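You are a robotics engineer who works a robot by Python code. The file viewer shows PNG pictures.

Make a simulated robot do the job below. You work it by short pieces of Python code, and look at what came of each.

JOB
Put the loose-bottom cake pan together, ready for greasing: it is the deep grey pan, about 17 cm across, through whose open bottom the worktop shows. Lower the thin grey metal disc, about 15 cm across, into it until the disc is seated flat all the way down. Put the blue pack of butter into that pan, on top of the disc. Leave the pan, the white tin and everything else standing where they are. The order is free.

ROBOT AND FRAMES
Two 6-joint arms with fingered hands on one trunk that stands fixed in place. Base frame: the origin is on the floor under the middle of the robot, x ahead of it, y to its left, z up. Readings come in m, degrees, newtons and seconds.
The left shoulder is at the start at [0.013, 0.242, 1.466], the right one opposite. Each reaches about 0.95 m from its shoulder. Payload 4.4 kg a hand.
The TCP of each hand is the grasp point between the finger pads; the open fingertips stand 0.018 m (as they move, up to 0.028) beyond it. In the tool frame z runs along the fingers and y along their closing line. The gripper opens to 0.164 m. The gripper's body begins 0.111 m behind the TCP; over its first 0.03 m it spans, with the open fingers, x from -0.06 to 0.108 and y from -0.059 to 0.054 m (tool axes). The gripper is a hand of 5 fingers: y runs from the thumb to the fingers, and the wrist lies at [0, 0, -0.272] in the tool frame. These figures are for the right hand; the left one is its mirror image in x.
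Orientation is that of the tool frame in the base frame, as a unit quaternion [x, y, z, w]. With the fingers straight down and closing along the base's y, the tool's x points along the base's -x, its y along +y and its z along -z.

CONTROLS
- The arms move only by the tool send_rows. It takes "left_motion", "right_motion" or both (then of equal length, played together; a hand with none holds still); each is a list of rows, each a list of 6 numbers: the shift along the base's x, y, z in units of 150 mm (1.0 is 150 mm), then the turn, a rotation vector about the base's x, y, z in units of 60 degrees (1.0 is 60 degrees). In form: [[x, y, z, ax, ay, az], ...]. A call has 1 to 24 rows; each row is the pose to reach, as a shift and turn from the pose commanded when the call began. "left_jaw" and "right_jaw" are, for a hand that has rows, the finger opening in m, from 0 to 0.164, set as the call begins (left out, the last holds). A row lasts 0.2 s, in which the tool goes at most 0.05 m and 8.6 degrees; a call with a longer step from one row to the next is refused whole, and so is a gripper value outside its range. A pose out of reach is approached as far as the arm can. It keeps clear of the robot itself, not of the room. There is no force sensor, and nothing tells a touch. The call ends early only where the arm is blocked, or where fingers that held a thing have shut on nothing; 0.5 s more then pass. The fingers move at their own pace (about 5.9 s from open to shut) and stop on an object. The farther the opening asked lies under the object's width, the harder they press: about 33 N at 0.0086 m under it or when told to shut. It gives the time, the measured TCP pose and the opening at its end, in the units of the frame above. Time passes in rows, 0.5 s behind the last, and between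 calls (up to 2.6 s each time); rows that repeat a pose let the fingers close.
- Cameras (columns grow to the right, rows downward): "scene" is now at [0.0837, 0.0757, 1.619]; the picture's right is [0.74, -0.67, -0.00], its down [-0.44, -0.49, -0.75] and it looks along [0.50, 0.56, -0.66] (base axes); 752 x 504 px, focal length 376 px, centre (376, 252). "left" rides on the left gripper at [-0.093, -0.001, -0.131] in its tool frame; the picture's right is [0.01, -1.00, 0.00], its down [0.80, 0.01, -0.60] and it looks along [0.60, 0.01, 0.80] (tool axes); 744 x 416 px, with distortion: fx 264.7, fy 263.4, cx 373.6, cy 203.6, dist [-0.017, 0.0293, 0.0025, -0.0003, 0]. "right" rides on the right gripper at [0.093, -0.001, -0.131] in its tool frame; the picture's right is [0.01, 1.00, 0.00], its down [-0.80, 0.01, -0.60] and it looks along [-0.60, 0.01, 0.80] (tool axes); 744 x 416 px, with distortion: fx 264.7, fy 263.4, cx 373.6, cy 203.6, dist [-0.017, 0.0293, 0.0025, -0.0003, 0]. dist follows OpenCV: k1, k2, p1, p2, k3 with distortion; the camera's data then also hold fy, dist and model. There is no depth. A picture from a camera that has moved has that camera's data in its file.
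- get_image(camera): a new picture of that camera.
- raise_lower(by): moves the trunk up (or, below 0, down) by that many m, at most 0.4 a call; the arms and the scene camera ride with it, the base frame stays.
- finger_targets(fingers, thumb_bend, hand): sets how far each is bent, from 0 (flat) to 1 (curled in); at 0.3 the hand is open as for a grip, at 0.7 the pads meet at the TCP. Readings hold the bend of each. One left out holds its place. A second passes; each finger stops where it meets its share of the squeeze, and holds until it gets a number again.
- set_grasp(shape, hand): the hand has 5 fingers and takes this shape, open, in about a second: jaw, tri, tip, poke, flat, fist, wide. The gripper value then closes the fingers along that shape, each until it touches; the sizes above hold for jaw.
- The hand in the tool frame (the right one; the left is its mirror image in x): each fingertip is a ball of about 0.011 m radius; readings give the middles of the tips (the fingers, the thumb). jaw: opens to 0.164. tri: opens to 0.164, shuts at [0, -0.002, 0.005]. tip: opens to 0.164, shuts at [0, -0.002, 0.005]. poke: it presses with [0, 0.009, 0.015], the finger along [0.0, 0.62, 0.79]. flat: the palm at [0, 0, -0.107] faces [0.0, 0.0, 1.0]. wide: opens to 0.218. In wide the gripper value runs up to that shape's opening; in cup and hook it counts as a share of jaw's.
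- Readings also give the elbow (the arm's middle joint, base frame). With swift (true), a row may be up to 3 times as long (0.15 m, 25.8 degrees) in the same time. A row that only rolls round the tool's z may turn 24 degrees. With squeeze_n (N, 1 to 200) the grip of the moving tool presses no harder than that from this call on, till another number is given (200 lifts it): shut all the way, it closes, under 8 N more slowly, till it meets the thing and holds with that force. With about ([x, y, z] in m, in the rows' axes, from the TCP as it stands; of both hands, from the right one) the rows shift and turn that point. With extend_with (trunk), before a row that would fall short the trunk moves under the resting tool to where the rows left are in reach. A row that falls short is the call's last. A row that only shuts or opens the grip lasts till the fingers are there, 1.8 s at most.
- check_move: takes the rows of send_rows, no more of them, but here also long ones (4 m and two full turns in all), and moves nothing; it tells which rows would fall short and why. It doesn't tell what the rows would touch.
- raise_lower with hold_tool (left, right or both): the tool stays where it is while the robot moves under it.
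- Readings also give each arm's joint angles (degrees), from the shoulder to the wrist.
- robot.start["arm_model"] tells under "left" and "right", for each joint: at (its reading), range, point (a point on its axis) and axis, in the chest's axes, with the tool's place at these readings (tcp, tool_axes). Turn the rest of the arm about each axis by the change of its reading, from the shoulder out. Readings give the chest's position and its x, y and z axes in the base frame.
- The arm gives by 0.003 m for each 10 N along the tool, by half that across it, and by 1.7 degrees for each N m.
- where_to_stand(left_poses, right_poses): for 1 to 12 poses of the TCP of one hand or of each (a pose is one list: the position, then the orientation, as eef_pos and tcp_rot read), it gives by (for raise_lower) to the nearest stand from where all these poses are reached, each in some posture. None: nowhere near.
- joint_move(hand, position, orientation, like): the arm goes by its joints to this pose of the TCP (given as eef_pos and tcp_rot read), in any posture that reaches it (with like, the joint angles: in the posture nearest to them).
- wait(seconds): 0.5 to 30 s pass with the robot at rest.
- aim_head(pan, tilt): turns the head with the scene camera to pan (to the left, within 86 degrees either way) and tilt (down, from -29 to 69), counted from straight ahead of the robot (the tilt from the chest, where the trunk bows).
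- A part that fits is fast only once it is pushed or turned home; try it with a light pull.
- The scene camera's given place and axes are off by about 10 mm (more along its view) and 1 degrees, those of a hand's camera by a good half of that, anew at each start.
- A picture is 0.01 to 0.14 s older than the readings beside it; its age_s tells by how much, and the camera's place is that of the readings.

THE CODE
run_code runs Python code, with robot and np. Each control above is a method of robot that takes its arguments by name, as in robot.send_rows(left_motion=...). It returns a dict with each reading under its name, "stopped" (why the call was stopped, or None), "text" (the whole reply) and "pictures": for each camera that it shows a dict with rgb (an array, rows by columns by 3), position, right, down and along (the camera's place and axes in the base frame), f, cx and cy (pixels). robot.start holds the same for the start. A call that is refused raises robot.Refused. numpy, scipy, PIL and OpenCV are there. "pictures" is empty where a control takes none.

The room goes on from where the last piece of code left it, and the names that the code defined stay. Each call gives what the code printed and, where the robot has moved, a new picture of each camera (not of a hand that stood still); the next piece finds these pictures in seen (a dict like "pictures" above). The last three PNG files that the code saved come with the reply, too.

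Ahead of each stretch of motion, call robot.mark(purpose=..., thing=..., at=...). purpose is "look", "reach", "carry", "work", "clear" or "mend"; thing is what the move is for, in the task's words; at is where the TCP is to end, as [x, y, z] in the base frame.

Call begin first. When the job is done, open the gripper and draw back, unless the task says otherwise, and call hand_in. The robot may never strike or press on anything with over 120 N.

Request:
begin()

```text
The code runs in /workdir/runs/start0.
time: 0.0
left_eef_pos: [0.3616, 0.5473, 1.1888]
left_tcp_rot: [0.0, 1.0, 0.0, 0.0]
left_gripper_width: 0.1638
left_shape: jaw
left_bend: [0.3, 0.3]
left_fingertips: [[-0.0424, 0.0928, 0.0065], [-0.0152, 0.0934, 0.0057], [0.0142, 0.0929, 0.0056], [0.0432, 0.0922, 0.0061], [0.0004, -0.0969, 0.0028]]
left_joint angles: [-18.6, 111.8, 0.0, 106.9, 106.4, -66.4, 101.4]
left_elbow: [0.0504, 0.5759, 1.5868]
right_eef_pos: [0.6629, -0.2422, 1.1006]
right_tcp_rot: [0.0, 1.0, -0.001, -0.001]
right_gripper_width: 0.1639
right_shape: jaw
right_bend: [0.3, 0.3]
right_fingertips: [[0.0428, 0.093, 0.0079], [0.0144, 0.0938, 0.007], [-0.015, 0.0929, 0.0077], [-0.0432, 0.0925, 0.0066], [0.0004, -0.0961, 0.0037]]
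right_joint angles: [53.5, 14.7, 0.0, 58.1, 16.7, -110.0, -82.0]
right_elbow: [0.3383, -0.2791, 1.2932]
trunk travel left (down, up): [-0.717, 0.025]
chest position: [0.0077, 0.0036, 1.4647]
chest axes: [[1.0, 0.0, -0.006], [0.0, 1.0, -0.0026], [0.006, 0.0026, 1.0]]
head pan, tilt: [48.1, 40.7]
at 0 s; pictures: scene, right, left
```

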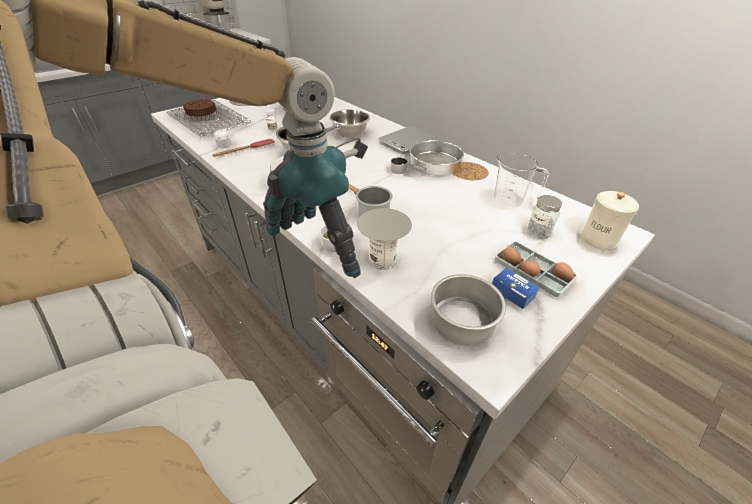

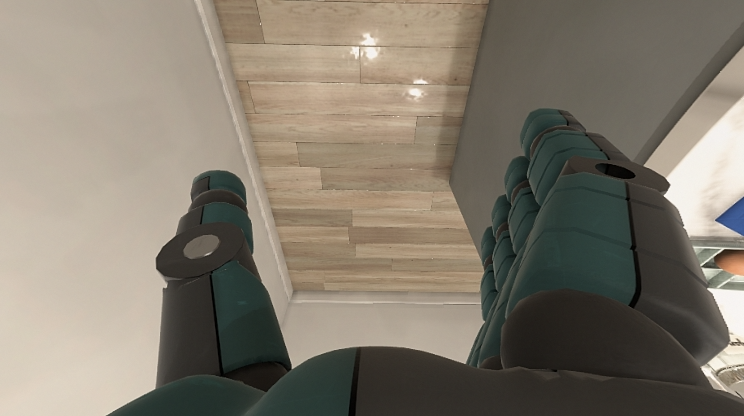

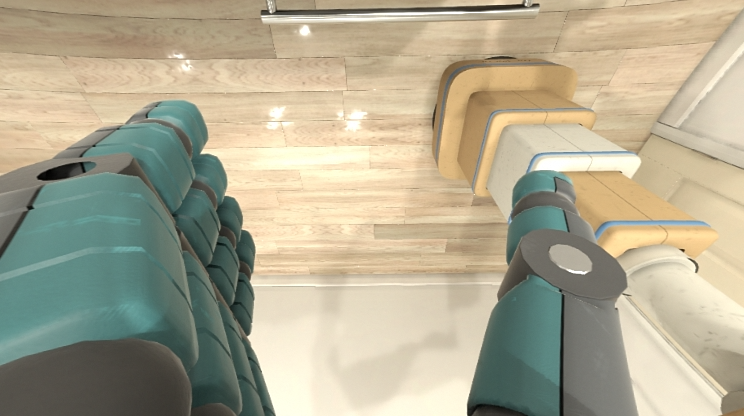

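```python
from PIL import Image
import cv2, json
print(robot.start.keys())
print(robot.start['arm_model'])
p=robot.start['pictures']['scene']
for k,v in robot.start['pictures'].items():
    print(k,{a:b for a,b in v.items() if a!='rgb'})
def crop(p,box,s,name):
    im=Image.fromarray(np.asarray(p['rgb']).astype(np.uint8)).crop(box)
    im=im.resize((int(im.width*s),int(im.height*s)),Image.BICUBIC); im.save(name)
crop(p,(310,170,590,360),4,'a.png')
```

```text
dict_keys(['stopped', 'text', 'time', 'left_eef_pos', 'left_tcp_rot', 'left_gripper_width', 'left_shape', 'left_bend', 'left_fingertips', 'left_joint angles', 'left_elbow', 'right_eef_pos', 'right_tcp_rot', 'right_gripper_width', 'right_shape', 'right_bend', 'right_fingertips', 'right_joint angles', 'right_elbow', 'trunk travel left (down, up)', 'chest position', 'chest axes', 'head pan, tilt', 'pictures', 'arm_model'])
{'left': {'at': [-18.62, 111.76, 0.0, 106.91, 106.38, -66.36, 101.43], 'range': [[-66.0, 170.0], [-23.0, 147.0], [0.0, 0.0], [2.0, 144.0], [-164.0, 164.0], [-115.0, 115.0], [-172.0, 172.0]], 'point': [[0.0113, 0.1666, 0.0016], [0.0045, 0.2382, 0.0028], [0.0069, 0.3367, 0.042], [0.042, 0.5696, 0.1242], [0.1453, 0.5792, 0.0913], [0.3455, 0.5394, 0.0039], [0.346, 0.5397, -0.0511]], 'axis': [[0.0018, -0.9546, -0.298], [0.9495, 0.0951, -0.2991], [0.0, 0.0, 0.0], [-0.313, 0.3576, -0.8799], [-0.9017, 0.1792, 0.3935], [-0.198, -0.9802, -0.0073], [-0.0094, -0.0056, 0.9999]], 'slides': [False, False, False, False, False, False, False], 'tcp': [0.348, 0.5409, -0.2681], 'tool_axes': [[-1.0, -0.0002, -0.0094], [-0.0003, 1.0, 0.0056], [0.0094, 0.0056, -0.9999]]}, 'right': {'at': [53.54, 14.67, 0.0, 58.11, 16.74, -109.96, -81.98], 'range': [[-66.0, 170.0], [-23.0, 147.0], [0.0, 0.0], [2.0, 144.0], [-164.0, 164.0],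 [-115.0, 115.0], [-172.0, 172.0]], 'point': [[0.0113, -0.1743, 0.0007], [0.0283, -0.2437, 0.0089], [0.1139, -0.2577, -0.0522], [0.3318, -0.2831, -0.1709], [0.4402, -0.2767, -0.1618], [0.6459, -0.2478, -0.0837], [0.6465, -0.2476, -0.1387]], 'axis': [[-0.0017, -0.9561, 0.293], [-0.5897, -0.2357, -0.7725], [0.0, 0.0, 0.0], [0.0338, -0.9629, 0.2679], [0.9269, 0.1304, 0.3518], [0.14, -0.9902, -0.0017], [0.0107, 0.0032, -0.9999]], 'slides': [False, False, False, False, False, False, False], 'tcp': [0.6488, -0.2469, -0.3557], 'tool_axes': [[-0.9999, -0.0004, -0.0107], [-0.0004, 1.0, 0.0032], [0.0107, 0.0032, -0.9999]]}}
scene {'position': array([0.0837, 0.0757, 1.619 ]), 'right': array([ 0.7445, -0.6676, -0.0027]), 'down': array([-0.4398, -0.4874, -0.7543]), 'along': array([ 0.5023,  0.5628, -0.6565]), 'f': 375.6, 'cx': 376.0, 'cy': 252.0, 'age_s': 0.046}
right {'position': array([ 0.5682, -0.2417,  1.2331]), 'right': array([-0.0127,  0.9999, -0.0014]), 'down': array([0.8012, 0.011 , 0.5984]), 'along': array([ 0.5984,  0.0065, -0.8012]), 'f': 264.7, 'cx': 373.6, 'cy': 203.6, 'fy': 263.4, 'dist': array([-0.017 ,  0.0293,  0.0025, -0.0003,  0.    ]), 'model': 'radial', 'age_s': 0.048}
left {'position': array([0.455 , 0.5446, 1.3192]), 'right': array([-0.0143, -0.9999, -0.0011]), 'down': array([-0.7985,  0.0107,  0.602 ]), 'along': array([-0.6019,  0.0095, -0.7985]), 'f': 264.7, 'cx': 373.6, 'cy': 203.6, 'fy': 263.4, 'dist': array([-0.017 ,  0.0293,  0.0025, -0.0003,  0.    ]), 'model': 'radial', 'age_s': 0.027}
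at 0 s; pictures: a.png
```

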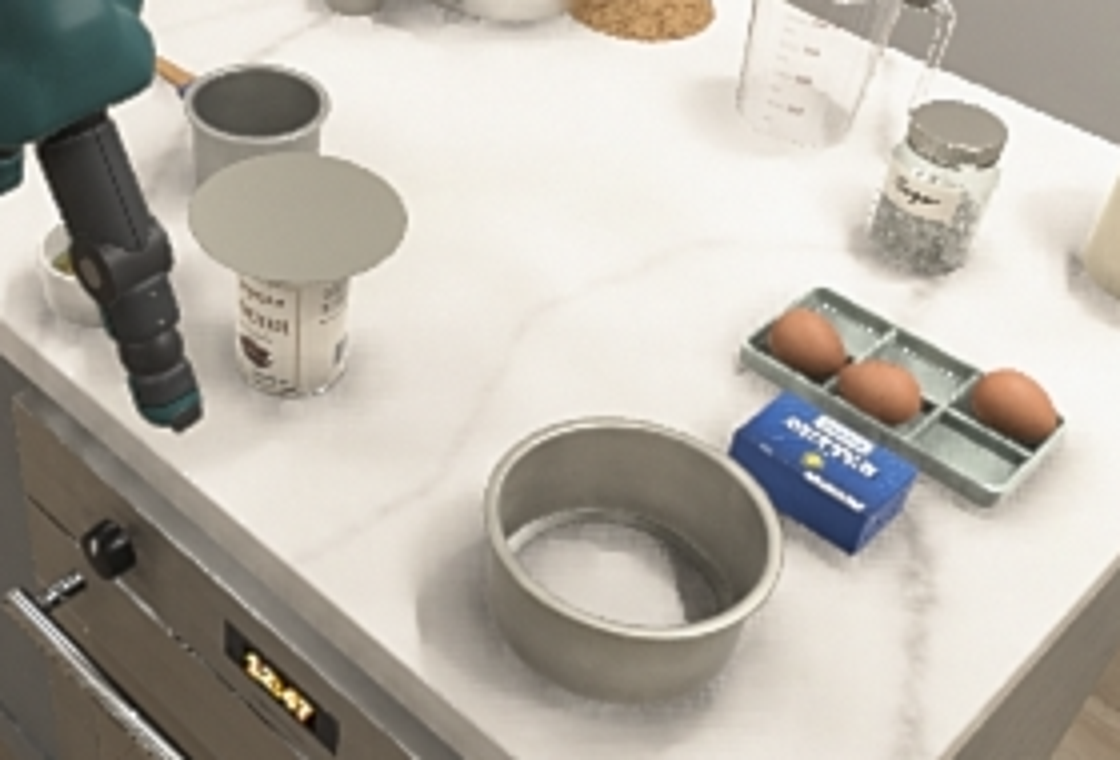

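```python
def ray(p,u,v):
    if 'dist' in p:
        K=np.array([[p['f'],0,p['cx']],[0,p['fy'],p['cy']],[0,0,1]])
        x,y=cv2.undistortPoints(np.array([[[u,v]]],float),K,np.array(p['dist']))[0,0]
    else:
        x=(u-p['cx'])/p['f'];y=(v-p['cy'])/p['f']
    d=np.array(p['along'])+x*np.array(p['right'])+y*np.array(p['down'])
    return d/np.linalg.norm(d)
def onz(p,u,v,z):
    d=ray(p,u,v);o=np.array(p['position']);return o+d*(z-o[2])/d[2]
def proj(p,P):
    P=np.atleast_2d(P)-np.array(p['position'])
    c=np.stack([P@p['right'],P@p['down'],P@p['along']],1)
    x=c[:,0]/c[:,2];y=c[:,1]/c[:,2]
    if 'dist' in p:
        k1,k2,p1,p2,k3=p['dist'];r2=x*x+y*y;f=1+k1*r2+k2*r2**2
        x,y=x*f+2*p1*x*y+p2*(r2+2*x*x),y*f+p1*(r2+2*y*y)+2*p2*x*y
    return np.stack([x*p['f']+p['cx'],y*p.get('fy',p['f'])+p['cy']],1)
ims=[robot.get_image(camera='scene') for i in range(6)]
print(ims[0].keys(), [i.get('time') for i in ims])
A=np.array([i['pictures']['scene']['rgb'] for i in ims]).astype(float)
print(A.std(0).mean())
S0=dict(ims[0]['pictures']['scene']);S0['rgb']=A.mean(0)
crop(S0,(420,235,590,355),7,'a.png')
crop(S0,(310,175,430,285),8,'b.png')
crop(S0,(140,70,420,260),4,'c.png')
for z in (0.85,0.9,0.95):
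    print(z,[onz(p,*q,z).round(3) for q in [(498,411),(654,234),(152,114),(467,330),(384,262)]])
print(onz(p,448,503,0))
```

```text
dict_keys(['stopped', 'text', 'taken', 'pictures']) [None, None, None, None, None, None]
0.6633400197002417
0.85 [array([0.523, 0.186, 0.85 ]), array([1.411, 0.189, 0.85 ]), array([0.531, 2.396, 0.85 ]), array([0.642, 0.359, 0.85 ]), array([0.659, 0.684, 0.85 ])]
0.9 [array([0.494, 0.178, 0.9  ]), array([1.325, 0.182, 0.9  ]), array([0.502, 2.246, 0.9  ]), array([0.606, 0.341, 0.9  ]), array([0.622, 0.645, 0.9  ])]
0.95 [array([0.466, 0.171, 0.95 ]), array([1.239, 0.175, 0.95 ]), array([0.473, 2.095, 0.95 ]), array([0.57 , 0.322, 0.95 ]), array([0.584, 0.605, 0.95 ])]
[0.57328522 0.22784591 0.        ]
at 0 s; pictures: a.png, b.png, c.png
```

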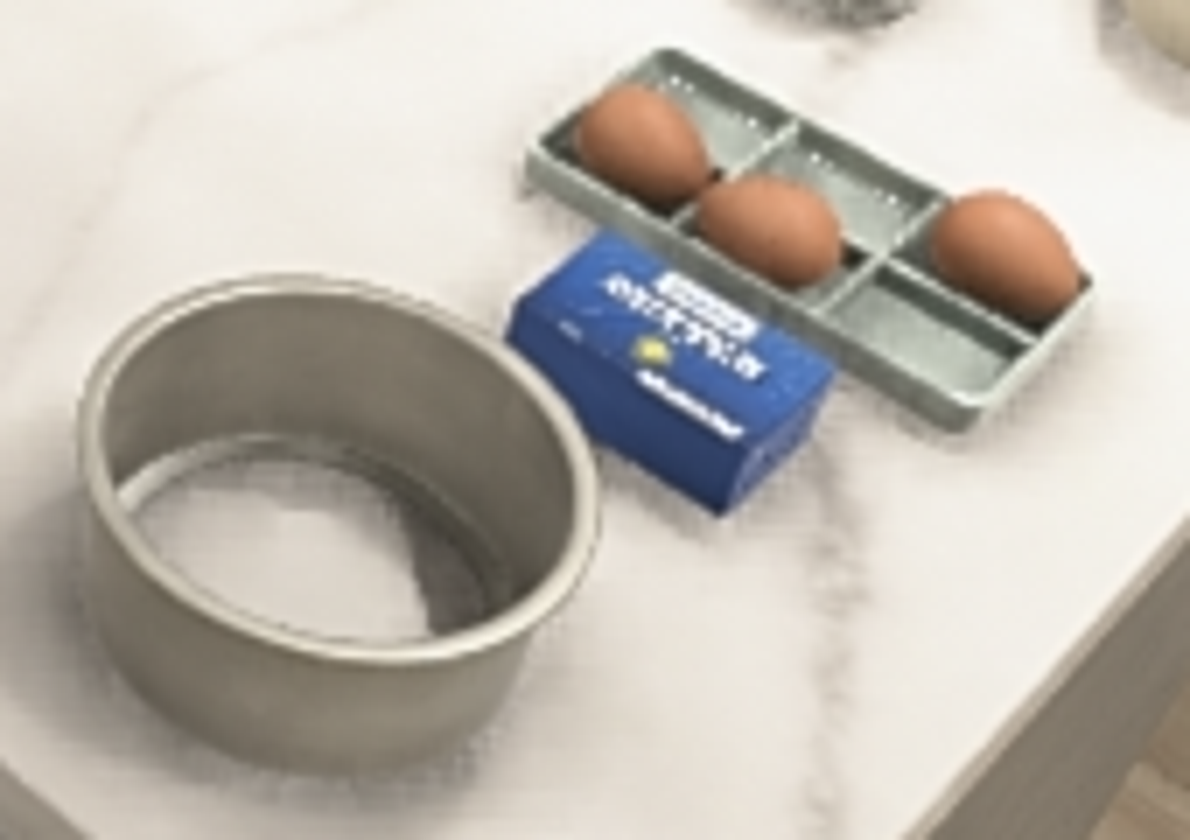

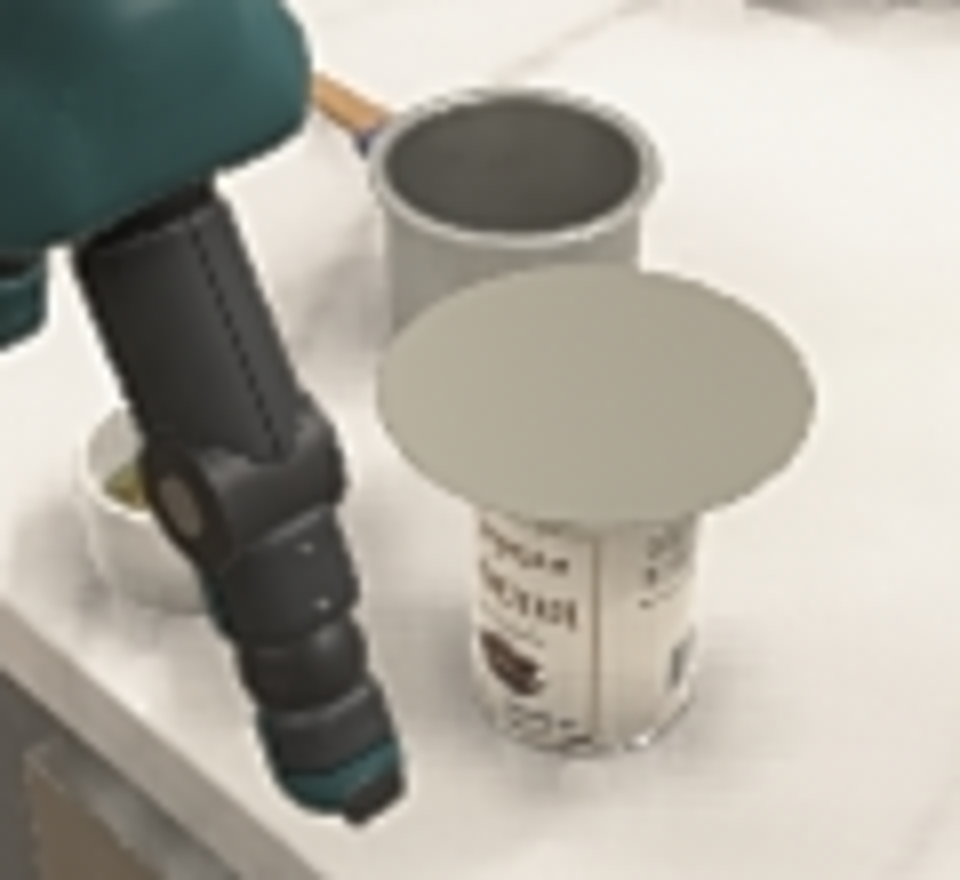

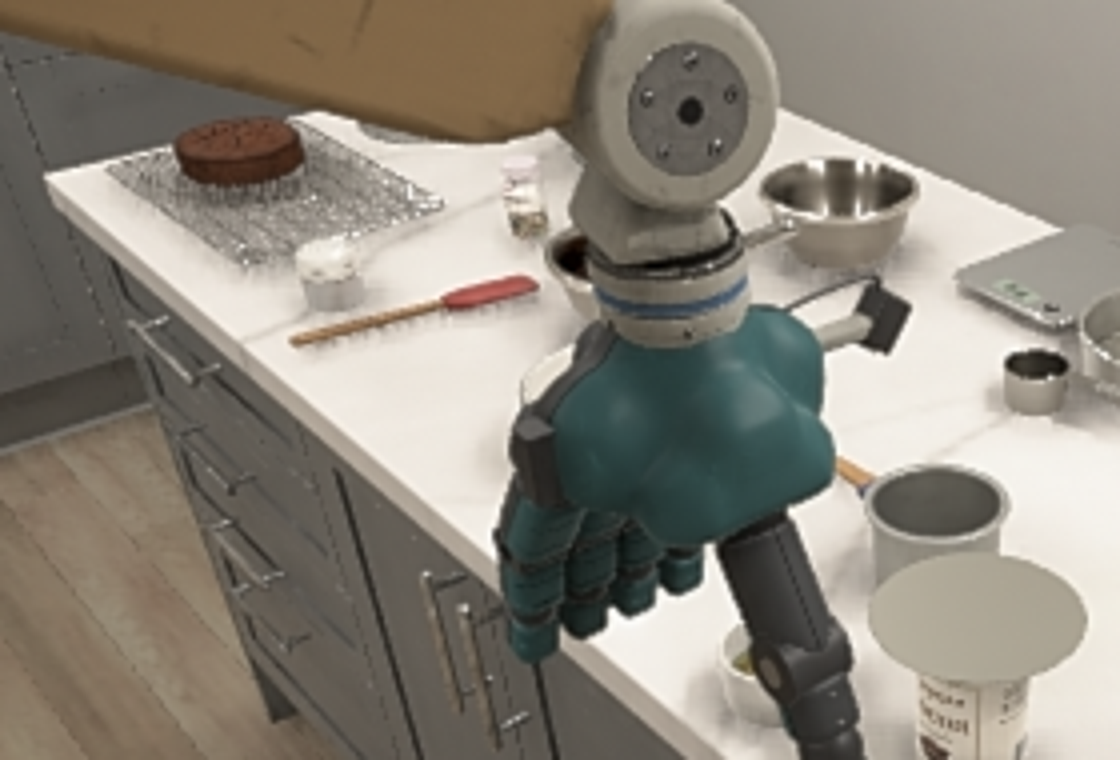

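```python
def avg(cam,n=5):
    ims=[robot.get_image(camera=cam)['pictures'][cam] for i in range(n)]
    S=dict(ims[0]);S['rgb']=np.array([i['rgb'] for i in ims]).astype(float).mean(0);return S
R0=avg('right');L0=avg('left')
crop(R0,(624,40,744,416),3,'a.png')
crop(R0,(674,180,744,310),8,'b.png')
from scipy.optimize import least_squares
def fitc(p,pts,z):
    P=np.array([onz(p,u,v,z)[:2] for u,v in pts])
    r=least_squares(lambda q:np.linalg.norm(P-q[:2],axis=1)-q[2],[*P.mean(0),0.05])
    return r.x.round(4),np.abs(r.fun).max().round(4)
def unc(pts,box,s): return [(box[0]+u/s-0.5,box[1]+v/s-0.5) for u,v in pts]
rim_o=unc([(78,425),(110,340),(200,287),(300,274),(400,294),(500,349),(575,425),(601,505),(570,595),(480,650),(380,664),(270,642),(170,583),(100,500)],(420,235),7)
disc=unc([(377,392),(420,318),(500,276),(590,263),(700,284),(780,333),(816,400),(780,473),(700,514),(600,526),(500,510),(420,467)],(310,175),8)
for z in (0.92,0.95,0.97,1.0,1.02,1.05):
    print(z,fitc(S0,rim_o,z),fitc(S0,disc,z))
```

```text
0.92 (array([0.667 , 0.3904, 0.0901]), np.float64(0.0031)) (array([0.7286, 0.7602, 0.0846]), np.float64(0.0024))
0.95 (array([0.642 , 0.3769, 0.0862]), np.float64(0.003)) (array([0.7009, 0.7308, 0.081 ]), np.float64(0.0023))
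0.97 (array([0.6253, 0.3679, 0.0837]), np.float64(0.0029)) (array([0.6824, 0.7112, 0.0786]), np.float64(0.0022))
1.0 (array([0.6003, 0.3544, 0.0798]), np.float64(0.0028)) (array([0.6548, 0.6818, 0.0749]), np.float64(0.0021))
1.02 (array([0.5836, 0.3454, 0.0772]), np.float64(0.0027)) (array([0.6363, 0.6622, 0.0725]), np.float64(0.002))
1.05 (array([0.5585, 0.3319, 0.0733]), np.float64(0.0026)) (array([0.6086, 0.6329, 0.0689]), np.float64(0.0019))
at 0 s; pictures: a.png, b.png
```

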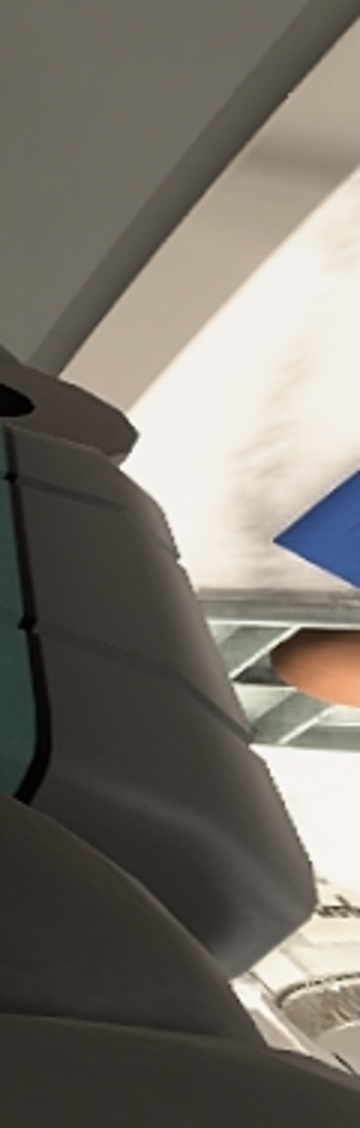

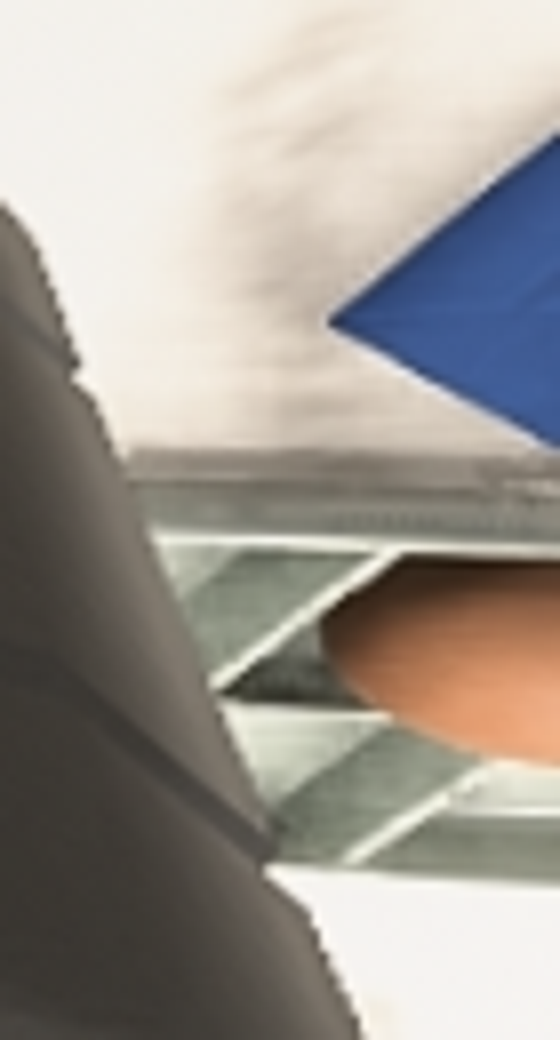

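```python
def tri(obs):
    A=np.zeros((3,3));b=np.zeros(3)
    for p,(u,v) in obs:
        d=ray(p,u,v);M=np.eye(3)-np.outer(d,d);A+=M;b+=M@p['position']
    X=np.linalg.solve(A,b)
    return X.round(4),[np.linalg.norm(np.cross(X-p['position'],ray(p,*q))).round(4) for p,q in obs]
print(tri([(S0,unc([(808,432)],(420,235),7)[0]),(R0,unc([(327,322)],(674,180),8)[0])]))
e=unc([(130,415),(240,290),(358,165)],(624,40),3)
for z in (0.86,0.88,0.9,0.92):
    print(z,[onz(R0,*q,z).round(3) for q in e],[onz(S0,*q,z).round(3) for q in [(498,411),(654,234)]])
# check scene cam against left hand tips
from scipy.spatial.transform import Rotation as Rot
st=robot.start
T=np.array(st['left_eef_pos'])+Rot.from_quat(st['left_tcp_rot']).apply(st['left_fingertips'])
print(T,proj(S0,T))
im=np.asarray(S0['rgb']).astype(np.uint8)
def overlay(p,box,s,curves,name,pts=None):
    im=Image.fromarray(np.clip(np.asarray(p['rgb']),0,255).astype(np.uint8)).crop(box)
    im=np.array(im.resize((int(im.width*s),int(im.height*s)),Image.BICUBIC))
    cols=[(255,0,0),(0,200,0),(0,0,255),(255,0,255),(255,160,0),(0,200,200)]
    for i,c in enumerate(curves):
        q=(proj(p,c)+0.5-np.array(box[:2]))*s
        for a in q:
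            if np.all(np.abs(a)<1e4): cv2.circle(im,(int(a[0]),int(a[1])),2,cols[i%6],-1)
    Image.fromarray(im).save(name)
overlay(S0,(250,170,380,290),8,[T],'a.png')
```

```text
(array([0.8342, 0.2937, 0.8962]), [np.float64(0.0065), np.float64(0.0065)])
0.86 [array([0.787, 0.231, 0.86 ]), array([0.718, 0.23 , 0.86 ]), array([0.664, 0.229, 0.86 ])] [array([0.517, 0.184, 0.86 ]), array([1.394, 0.188, 0.86 ])]
0.88 [array([0.775, 0.206, 0.88 ]), array([0.71 , 0.205, 0.88 ]), array([0.659, 0.204, 0.88 ])] [array([0.506, 0.181, 0.88 ]), array([1.36 , 0.185, 0.88 ])]
0.9 [array([0.764, 0.18 , 0.9  ]), array([0.702, 0.179, 0.9  ]), array([0.654, 0.179, 0.9  ])] [array([0.494, 0.178, 0.9  ]), array([1.325, 0.182, 0.9  ])]
0.92 [array([0.752, 0.155, 0.92 ]), array([0.694, 0.154, 0.92 ]), array([0.649, 0.153, 0.92 ])] [array([0.483, 0.176, 0.92 ]), array([1.29 , 0.179, 0.92 ])]
[[0.404  0.6401 1.1823]
 [0.3768 0.6407 1.1831]
 [0.3474 0.6402 1.1832]
 [0.3184 0.6395 1.1827]
 [0.3612 0.4504 1.186 ]] [[308.68130913 209.51630611]
 [297.1162622  214.26525959]
 [284.50077898 220.17269481]
 [271.6517471  226.53965384]
 [350.9128768  264.98613918]]
at 0 s; pictures: a.png
```

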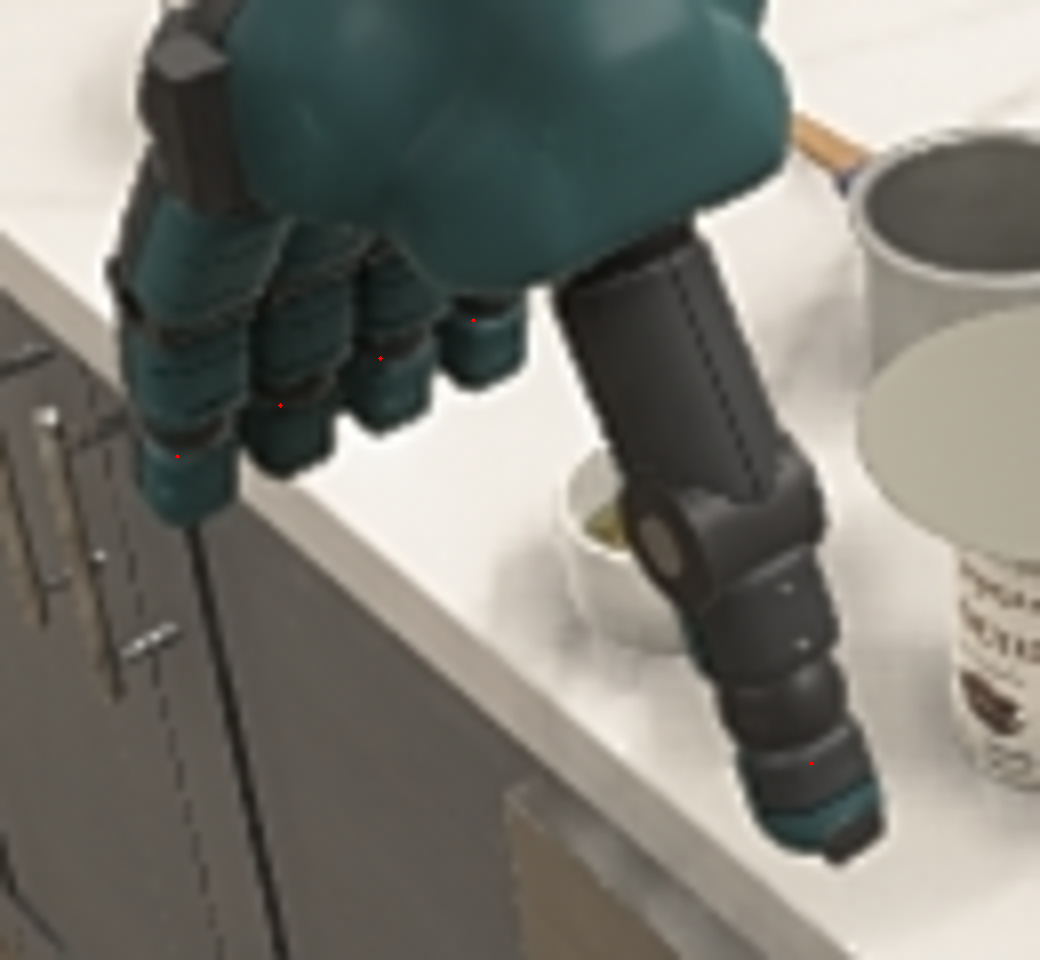

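```python
B=(420,235)
top=unc([(517,303),(605,230),(838,369),(738,462)],B,7)
bot=unc([(505,342),(722,517),(808,432)],B,7)
print('bot',[onz(S0,*q,0.9).round(3) for q in bot])
for z in (0.93,0.935,0.94,0.945): print(z,[onz(S0,*q,z).round(3)[:2] for q in top])
print('tray',[onz(S0,*q,0.9).round(3) for q in unc([(525,182),(958,436)],B,7)],[onz(S0,*q,0.922).round(3) for q in unc([(525,148),(968,412),(1097,280),(665,45)],B,7)])
print('ramekin',[onz(S0,*q,0.9).round(3) for q in unc([(100,570),(180,612)],(310,175),8)],[onz(S0,*q,0.945).round(3) for q in unc([(78,465),(125,408),(160,522)],(310,175),8)])
print('tin',fitc(S0,unc([(478,695),(500,735),(540,753),(585,760),(640,748),(685,715),(692,690)],(310,175),8),0.9))
rim_i=unc([(103,430),(130,355),(205,308),(300,294),(400,314),(490,365),(555,435),(575,505),(550,577),(470,630),(380,644),(275,622),(185,570),(122,498)],B,7)
for z in (0.97,0.975,0.98): print(z,fitc(S0,rim_i,z),fitc(S0,rim_o,z))
def circ(c,r,z,n=90):
    t=np.linspace(0,2*np.pi,n,endpoint=False);return np.stack([c[0]+r*np.cos(t),c[1]+r*np.sin(t),np.full(n,z)],1)
c=(0.621,0.3655)
overlay(S0,(420,260,520,355),10,[circ(c,0.083,0.975),circ(c,0.076,0.975),circ(c,0.077,0.9),circ(c,0.066,0.9)],'a.png')
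def ori(zdir,ydir):
    z=np.array(zdir,float);z/=np.linalg.norm(z);y=np.array(ydir,float);y-=z*(y@z);y/=np.linalg.norm(y)
    return Rot.from_matrix(np.stack([np.cross(y,z),y,z],1))
for sgn in (1,-1):
  for t in (0,5,10,15,20,25,30):
    a=np.radians(t);R=ori([np.sin(a),0,-np.cos(a)],[sgn,0,0])
    r=robot.where_to_stand(left_poses=[[0.79,0.34,0.93,*R.as_quat()]])
    print(sgn,t,r['text'])
```

```text
bot [array([0.777, 0.392, 0.9  ]), array([0.762, 0.289, 0.9  ]), array([0.821, 0.29 , 0.9  ])]
0.93 [array([0.768, 0.387]), array([0.826, 0.388]), array([0.826, 0.29 ]), array([0.76, 0.29])]
0.935 [array([0.763, 0.385]), array([0.821, 0.386]), array([0.82 , 0.289]), array([0.755, 0.289])]
0.94 [array([0.758, 0.383]), array([0.816, 0.383]), array([0.815, 0.287]), array([0.75 , 0.287])]
0.945 [array([0.754, 0.381]), array([0.81 , 0.381]), array([0.81 , 0.286]), array([0.745, 0.286])]
tray [array([0.859, 0.439, 0.9  ]), array([0.86 , 0.253, 0.9  ])] [array([0.852, 0.44 , 0.922]), array([0.85 , 0.251, 0.922]), array([0.949, 0.252, 0.922]), array([0.95 , 0.439, 0.922])]
ramekin [array([0.533, 0.821, 0.9  ]), array([0.541, 0.782, 0.9  ])] [array([0.534, 0.828, 0.945]), array([0.567, 0.844, 0.945]), array([0.537, 0.781, 0.945])]
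tin (array([0.6239, 0.6535, 0.0384]), np.float64(0.0008))
0.97 (array([0.6245, 0.3672, 0.0752]), np.float64(0.0023)) (array([0.6253, 0.3679, 0.0837]), np.float64(0.0029))
0.975 (array([0.6204, 0.3649, 0.0747]), np.float64(0.0023)) (array([0.6211, 0.3656, 0.083 ]), np.float64(0.0029))
0.98 (array([0.6162, 0.3627, 0.0741]), np.float64(0.0023)) (array([0.6169, 0.3634, 0.0824]), np.float64(0.0029))
1 0 by: None
1 5 by: None
1 10 by: None
1 15 by: None
1 20 by: None
1 25 by: None
1 30 by: -0.4
-1 0 by: None
-1 5 by: None
-1 10 by: None
-1 15 by: None
-1 20 by: None
-1 25 by: None
-1 30 by: -0.4
at 0 s; pictures: scene, a.png
```

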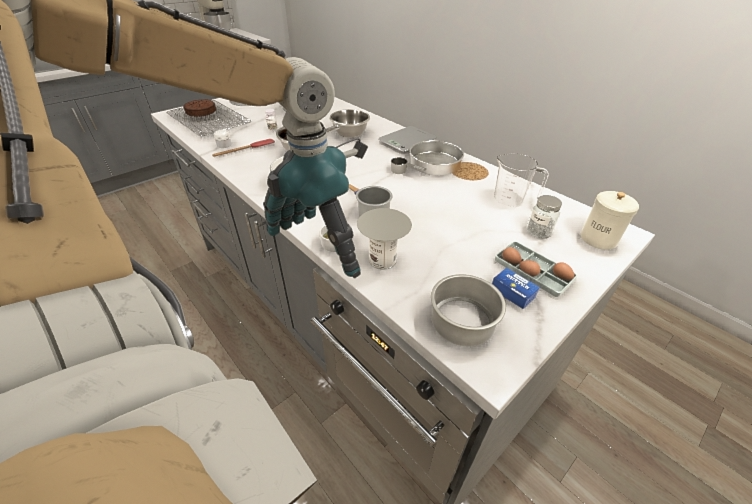

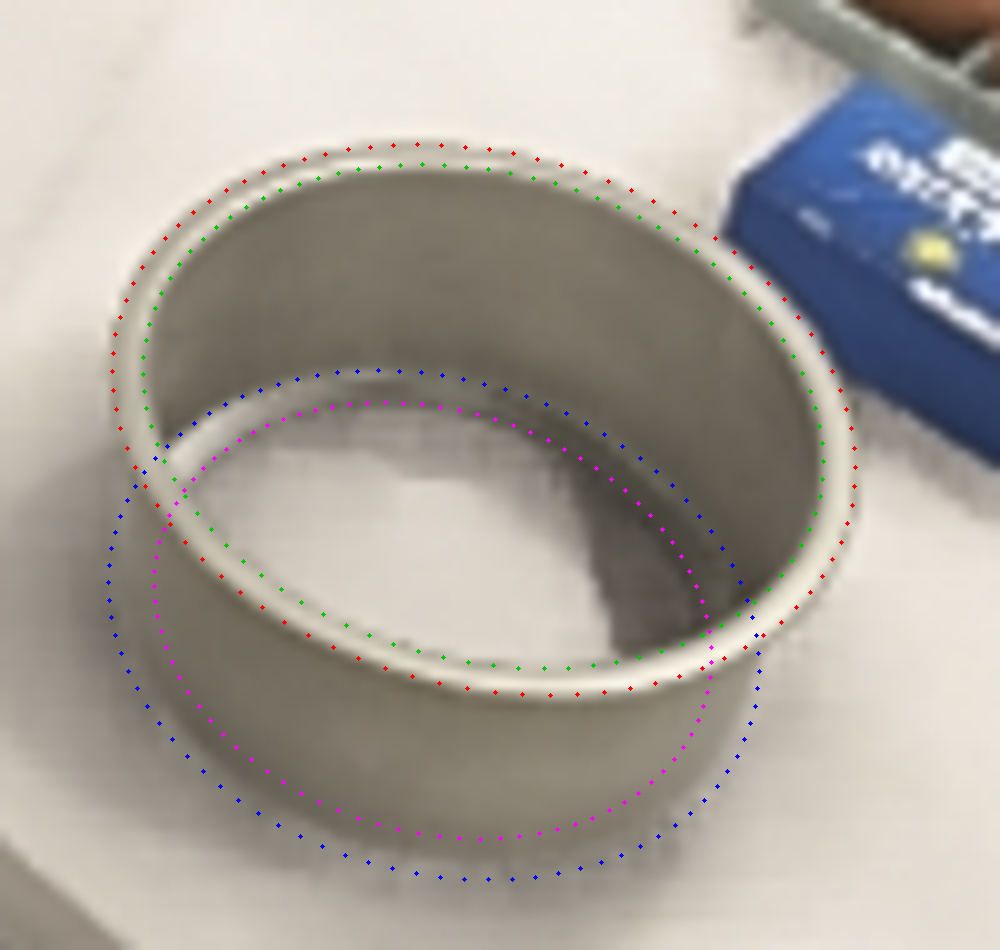

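```python
AM=robot.start['arm_model']
def fk(q,side='left',pts=False):
    m=AM[side];R=np.eye(3);t=np.zeros(3);P=[]
    for i in range(7):
        p=np.array(m['point'][i]);P.append(R@p+t)
        ax=np.array(m['axis'][i])
        if np.linalg.norm(ax)<.5: continue
        Ri=Rot.from_rotvec(ax/np.linalg.norm(ax)*np.radians(q[i]-m['at'][i])).as_matrix()
        t=R@(p-Ri@p)+t;R=R@Ri
    T=R@np.array(m['tcp'])+t;RR=R@np.array(m['tool_axes']).T
    return (T,RR,np.array(P)) if pts else (T,RR)
CP=np.array(st['chest position']);CA=np.array(st['chest axes']).T
T,RR=fk(AM['left']['at']);print(CP+CA@T,CA@RR)
idx=[0,1,3,4,5,6]
def ik(P,R,q0,dz=0,side='left',CP=CP):
    rg=np.array(AM[side]['range'])[idx]
    def f(x):
        q=np.zeros(7);q[idx]=x;T,RR=fk(q,side)
        return np.r_[CP+[0,0,dz]+CA@T-P,0.3*(Rot.from_matrix(CA@RR)*R.inv()).as_rotvec()]
    r=least_squares(f,np.clip(np.array(q0)[idx],rg[:,0]+.1,rg[:,1]-.1),bounds=(rg[:,0],rg[:,1]),x_scale=50)
    q=np.zeros(7);q[idx]=r.x;return q.round(1),round(np.linalg.norm(r.fun),4)
for e in (2,10,20,30,40):
    T,RR,P=fk([90,10,0,e,0,0,0],pts=True);print(e,P[1].round(3),P[5].round(3),np.linalg.norm(P[5]-P[1]))
for t in (10,15,20,25,30):
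    a=np.radians(t);R=ori([np.sin(a),0,-np.cos(a)],[1,0,0])
    print(t,[ik(np.array([.79,.34,.93]),R,[70,10,0,40,0,-80,0],dz) for dz in (-0.2,-0.28)])
def row(P0,R0,P,R): return [*((np.array(P)-P0)/0.15),*(np.degrees((R*R0.inv()).as_rotvec())/60)]
P0=np.array(st['left_eef_pos']);Rr0=Rot.from_quat(st['left_tcp_rot'])
for t in (15,25,30):
    a=np.radians(t);R=ori([np.sin(a),0,-np.cos(a)],[1,0,0])
    print(t,robot.check_move(left_motion=[row(P0,Rr0,[.79,.34,.93],R)])['text'])
R=ori([0,0,-1],[1,0,0])
for x in (0.58,0.6,0.62,0.64,0.66,0.68,0.70,0.72):
    print(x,robot.where_to_stand(left_poses=[[x,0.34,0.93,*R.as_quat()]])['text'])
```

```text
[0.3540914  0.54380294 1.19310566] [[-1.00005640e+00 -2.66400000e-04  3.40060000e-03]
 [-2.24440000e-04  1.00001456e+00  3.00026000e-03]
 [-3.39948000e-03  3.00180000e-03 -9.99970960e-01]]
2 [0.032 0.232 0.022] [0.708 0.148 0.012] 0.6809675351330883
10 [0.032 0.232 0.022] [0.707 0.134 0.055] 0.6827899427723126
20 [0.032 0.232 0.022] [0.698 0.118 0.109] 0.6803979388070419
30 [0.032 0.232 0.022] [0.678 0.105 0.161] 0.6728359550692687
40 [0.032 0.232 0.022] [0.65  0.093 0.21 ] 0.6601618259284391
10 [(array([ 75.9,  23. ,   0. ,  10.1,  19.6, -74.9,  -6.7]), np.float64(0.0248)), (array([ 82. ,  25. ,   0. ,  10.1,  19.2, -81.8,  -6.7]), np.float64(0.0206))]
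15 [(array([ 75.4,  23.1,   0. ,  10.1,  20.4, -71.6,  -7.2]), np.float64(0.0081)), (array([ 81.7,  25.2,   0. ,  10.1,  20. , -78.8,  -7.1]), np.float64(0.0035))]
20 [(array([ 65.3,  23.3,   0. ,  30.1,  21. , -76.9,  -3.5]), np.float64(0.0)), (array([ 68.9,  25.6,   0. ,  35.8,  21.7, -86.3,  -2.2]), np.float64(0.0))]
25 [(array([ 57.7,  23.5,   0. ,  44.1,  21.4, -77.8,  -0.8]), np.float64(0.0)), (array([ 62.1,  26. ,   0. ,  48.4,  22.6, -86.7,   0.4]), np.float64(0.0))]
30 [(array([ 52.2,  23.6,   0. ,  53.3,  21.4, -76.1,   0.9]), np.float64(0.0)), (array([ 56.8,  26.3,   0. ,  57.5,  23.1, -85. ,   2.4]), np.float64(0.0))]
15 left hand would fall short: row 1 (row 1: the arm is stretched; short by 0.068 m and 11.0 degrees; the last pose is in reach with the trunk moved by -0.2 m; with extend_with the robot looks for a place from which the rows are in reach)
left fingertips at the last pose, as now bent (base frame): [[0.875, 0.296, 0.952], [0.875, 0.325, 0.952], [0.875, 0.353, 0.952], [0.875, 0.382, 0.952], [0.691, 0.339, 0.905]]
25 left hand would fall short: row 1 (row 1: the arm is stretched; short by 0.026 m and 4.0 degrees; the last pose is in reach with the trunk moved by -0.05 m; with extend_with the robot looks for a place from which the rows are in reach)
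left fingertips at the last pose, as now bent (base frame): [[0.87, 0.296, 0.968], [0.87, 0.325, 0.967], [0.87, 0.353, 0.967], [0.87, 0.382, 0.967], [0.697, 0.339, 0.89]]
30 left hand would fall short: row 1 (row 1: the arm is stretched; short by 0.008 m and 1.0 degrees; the last pose is in reach with the trunk moved by -0.05 m; with extend_with the robot looks for a place from which the rows are in reach)
left fingertips at the last pose, as now bent (base frame): [[0.867, 0.296, 0.975], [0.867, 0.325, 0.975], [0.867, 0.353, 0.975], [0.867, 0.382, 0.975], [0.701, 0.339, 0.882]]
0.58 by: -0.1
0.6 by: -0.1
0.62 by: -0.1
0.64 by: -0.2
0.66 by: None
0.68 by: None
0.7 by: None
0.72 by: None
at 0 s; pictures: scene
```

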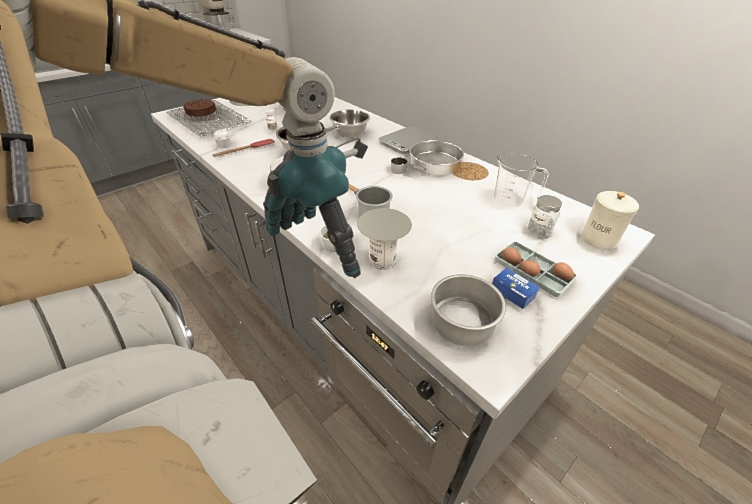

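```python
for t in (0,4,8,10,12,14,18,22):
    a=np.radians(t);R=ori([np.sin(a),0,-np.cos(a)],[1,0,0])
    print(t,robot.check_move(left_motion=[row(P0,Rr0,[.79,.34,.93],R)])['text'].split('\n')[0])
crop(L0,(440,140,744,416),3,'a.png')
crop(L0,(0,80,304,416),3,'b.png')
crop(R0,(430,80,744,416),3,'c.png')
```

```text
0 left hand would fall short: row 1 (row 1: the arm is stretched; short by 0.14 m and 23.0 degrees; no clear posture reaches the last pose from here; with extend_with the robot looks for a place from which the rows are in reach)
4 left hand would fall short: row 1 (row 1: the arm is stretched; short by 0.122 m and 20.0 degrees; no clear posture reaches the last pose from here; with extend_with the robot looks for a place from which the rows are in reach)
8 left hand would fall short: row 1 (row 1: the arm is stretched; short by 0.102 m and 17.0 degrees; no clear posture reaches the last pose from here; with extend_with the robot looks for a place from which the rows are in reach)
10 left hand would fall short: row 1 (row 1: the arm is stretched; short by 0.092 m and 15.0 degrees; the last pose is in reach with the trunk moved by -0.4 m; with extend_with the robot looks for a place from which the rows are in reach)
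12 left hand would fall short: row 1 (row 1: the arm is stretched; short by 0.083 m and 14.0 degrees; the last pose is in reach with the trunk moved by -0.3 m; with extend_with the robot looks for a place from which the rows are in reach)
14 left hand would fall short: row 1 (row 1: the arm is stretched; short by 0.074 m and 12.0 degrees; the last pose is in reach with the trunk moved by -0.2 m; with extend_with the robot looks for a place from which the rows are in reach)
18 left hand would fall short: row 1 (row 1: the arm is stretched; short by 0.056 m and 9.0 degrees; the last pose is in reach with the trunk moved by -0.15 m; with extend_with the robot looks for a place from which the rows are in reach)
22 left hand would fall short: row 1 (row 1: the arm is stretched; short by 0.038 m and 6.0 degrees; the last pose is in reach with the trunk moved by -0.1 m; with extend_with the robot looks for a place from which the rows are in reach)
at 0 s; pictures: scene, a.png, b.png, c.png
```

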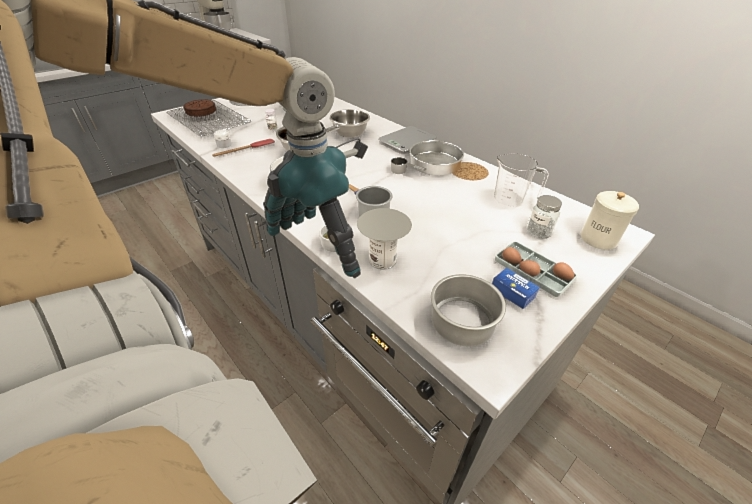

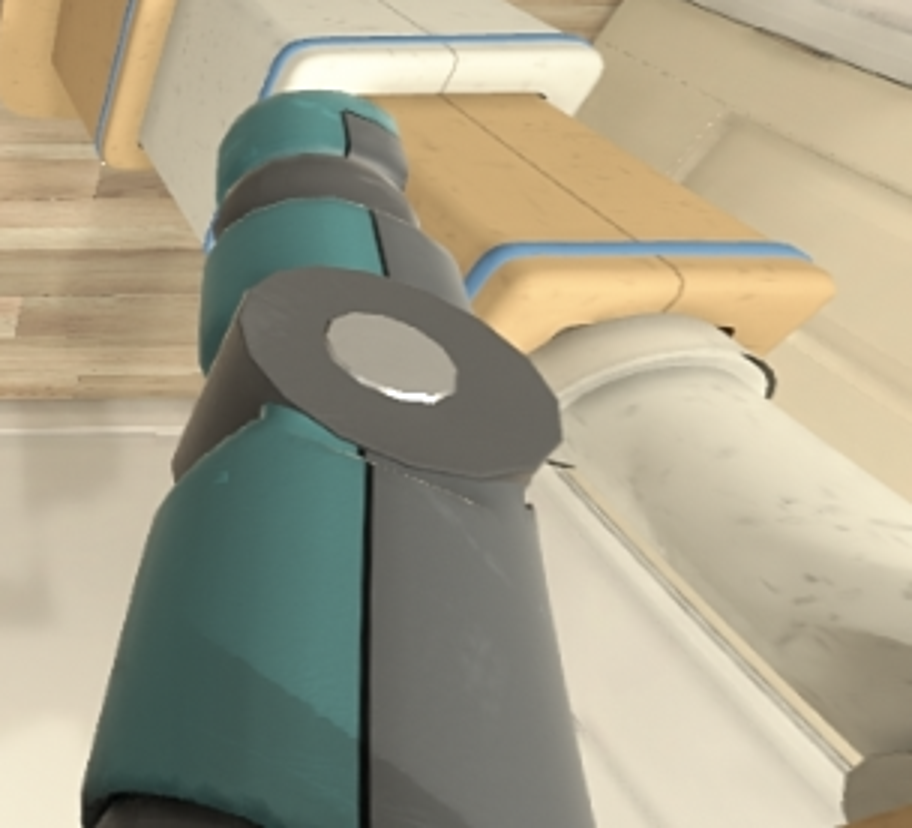

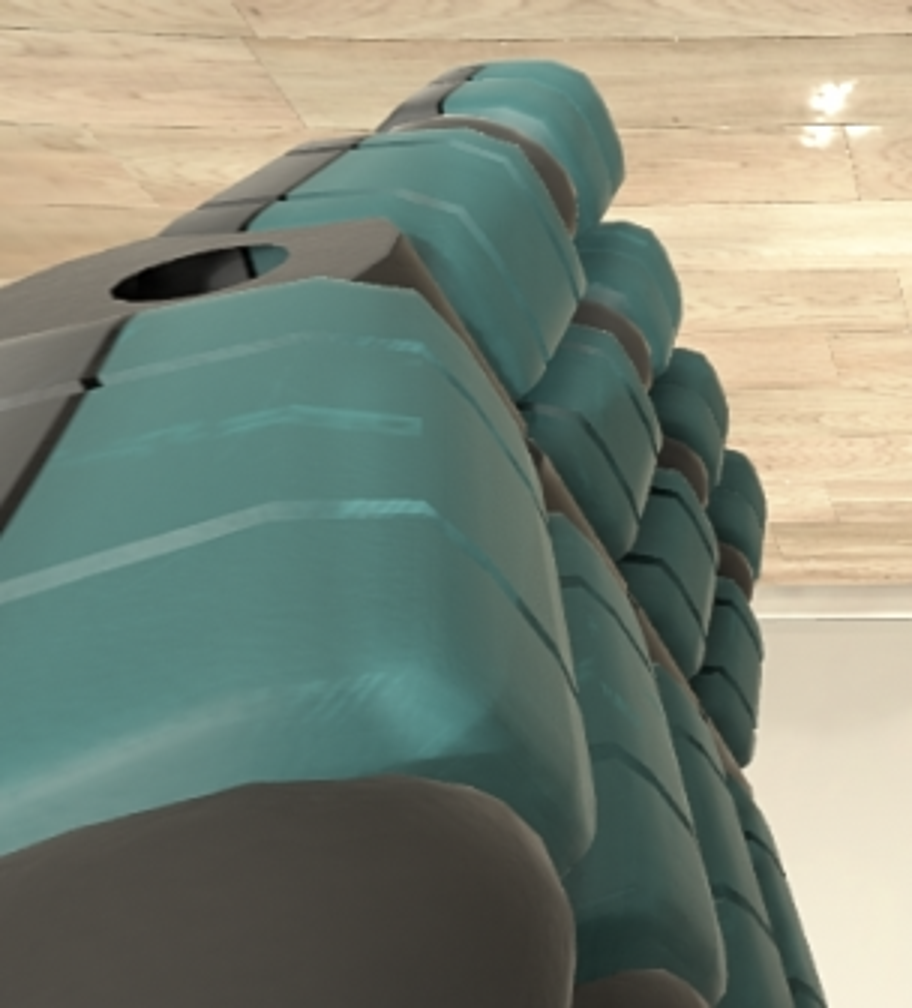

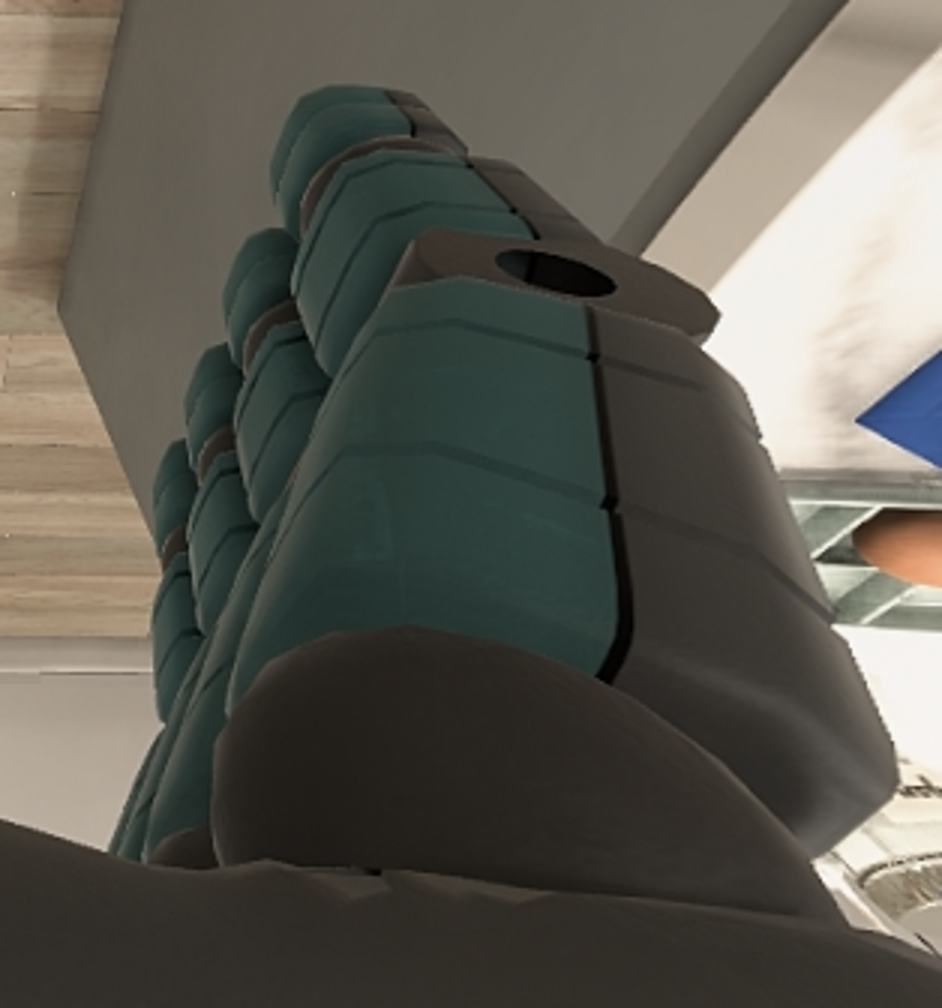

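```python
S0=avg('scene',12)
def enh(p,box,s,name,lo=None,hi=None):
    a=np.asarray(p['rgb'],np.float32)[box[1]:box[3],box[0]:box[2]]
    a=cv2.resize(a,None,fx=s,fy=s,interpolation=cv2.INTER_LANCZOS4)
    lo=a.min() if lo is None else lo;hi=a.max() if hi is None else hi
    Image.fromarray(np.clip((a-lo)/(hi-lo)*255,0,255).astype(np.uint8)).save(name)
enh(S0,(425,268,515,352),12,'a.png',60,200)
from scipy.ndimage import map_coordinates
def edges(p,curve,w=2.5,sign=0,ch=None,closed=True,thr=4):
    q=proj(p,curve) if np.shape(curve)[1]==3 else np.array(curve,float)
    t=(np.roll(q,-1,0)-np.roll(q,1,0)) if closed else np.gradient(q,axis=0)
    t/=np.linalg.norm(t,axis=1)[:,None];n=np.stack([t[:,1],-t[:,0]],1)
    if closed and np.mean(np.sum(n*(q-q.mean(0)),1))<0:n=-n
    g=np.asarray(p['rgb'],float);g=g.mean(2) if ch is None else g@np.array(ch)
    s=np.arange(-w,w+.01,.1);X=q[:,None]+s[None,:,None]*n[:,None]
    v=map_coordinates(g,[X[...,1],X[...,0]],order=3,mode='nearest');d=np.gradient(v,.1,axis=1)
    d=np.abs(d) if sign==0 else d*sign
    k=d.argmax(1);m=d.max(1);E=X[np.arange(len(q)),k]
    ok=(k>0)&(k<len(s)-1)&(m>thr)&(E[:,0]>1)&(E[:,1]>1)&(E[:,0]<g.shape[1]-2)&(E[:,1]<g.shape[0]-2)
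    return E[ok]
def showpts(p,box,s,sets,name):
    a=np.asarray(p['rgb'],np.float32)[box[1]:box[3],box[0]:box[2]]
    im=np.ascontiguousarray(np.clip(cv2.resize(a,None,fx=s,fy=s,interpolation=cv2.INTER_CUBIC),0,255).astype(np.uint8))
    cols=[(255,0,0),(0,200,0),(0,0,255),(255,0,255),(255,160,0),(0,200,200)]
    for i,q in enumerate(sets):
        for a in (np.array(q)+.5-np.array(box[:2]))*s:
            if np.all(np.abs(a)<1e4): cv2.circle(im,(int(a[0]),int(a[1])),2,cols[i%6],-1)
    Image.fromarray(im).save(name)
Ed=edges(S0,circ((0.6363,0.6622),0.0725,1.02),2,1,[0,0,1],thr=15)
Ei=edges(S0,circ((0.6204,0.3649),0.0747,0.975),1.6,1)
def line(a,b,n=40): return np.linspace(a,b,n)
Ef=edges(S0,line((490,404),(290,232)),3,0,closed=False);Ef2=edges(S0,line((255,202),(157,118)),3,0,closed=False)
Es=edges(S0,line((503,406),(650,239)),3,0,closed=False)
showpts(S0,(340,195,520,355),6,[Ed,Ei],'b.png')
showpts(S0,(130,80,680,504),2,[Ef,Ef2,Es],'c.png')
```

```text
at 0 s; pictures: a.png, b.png, c.png
```

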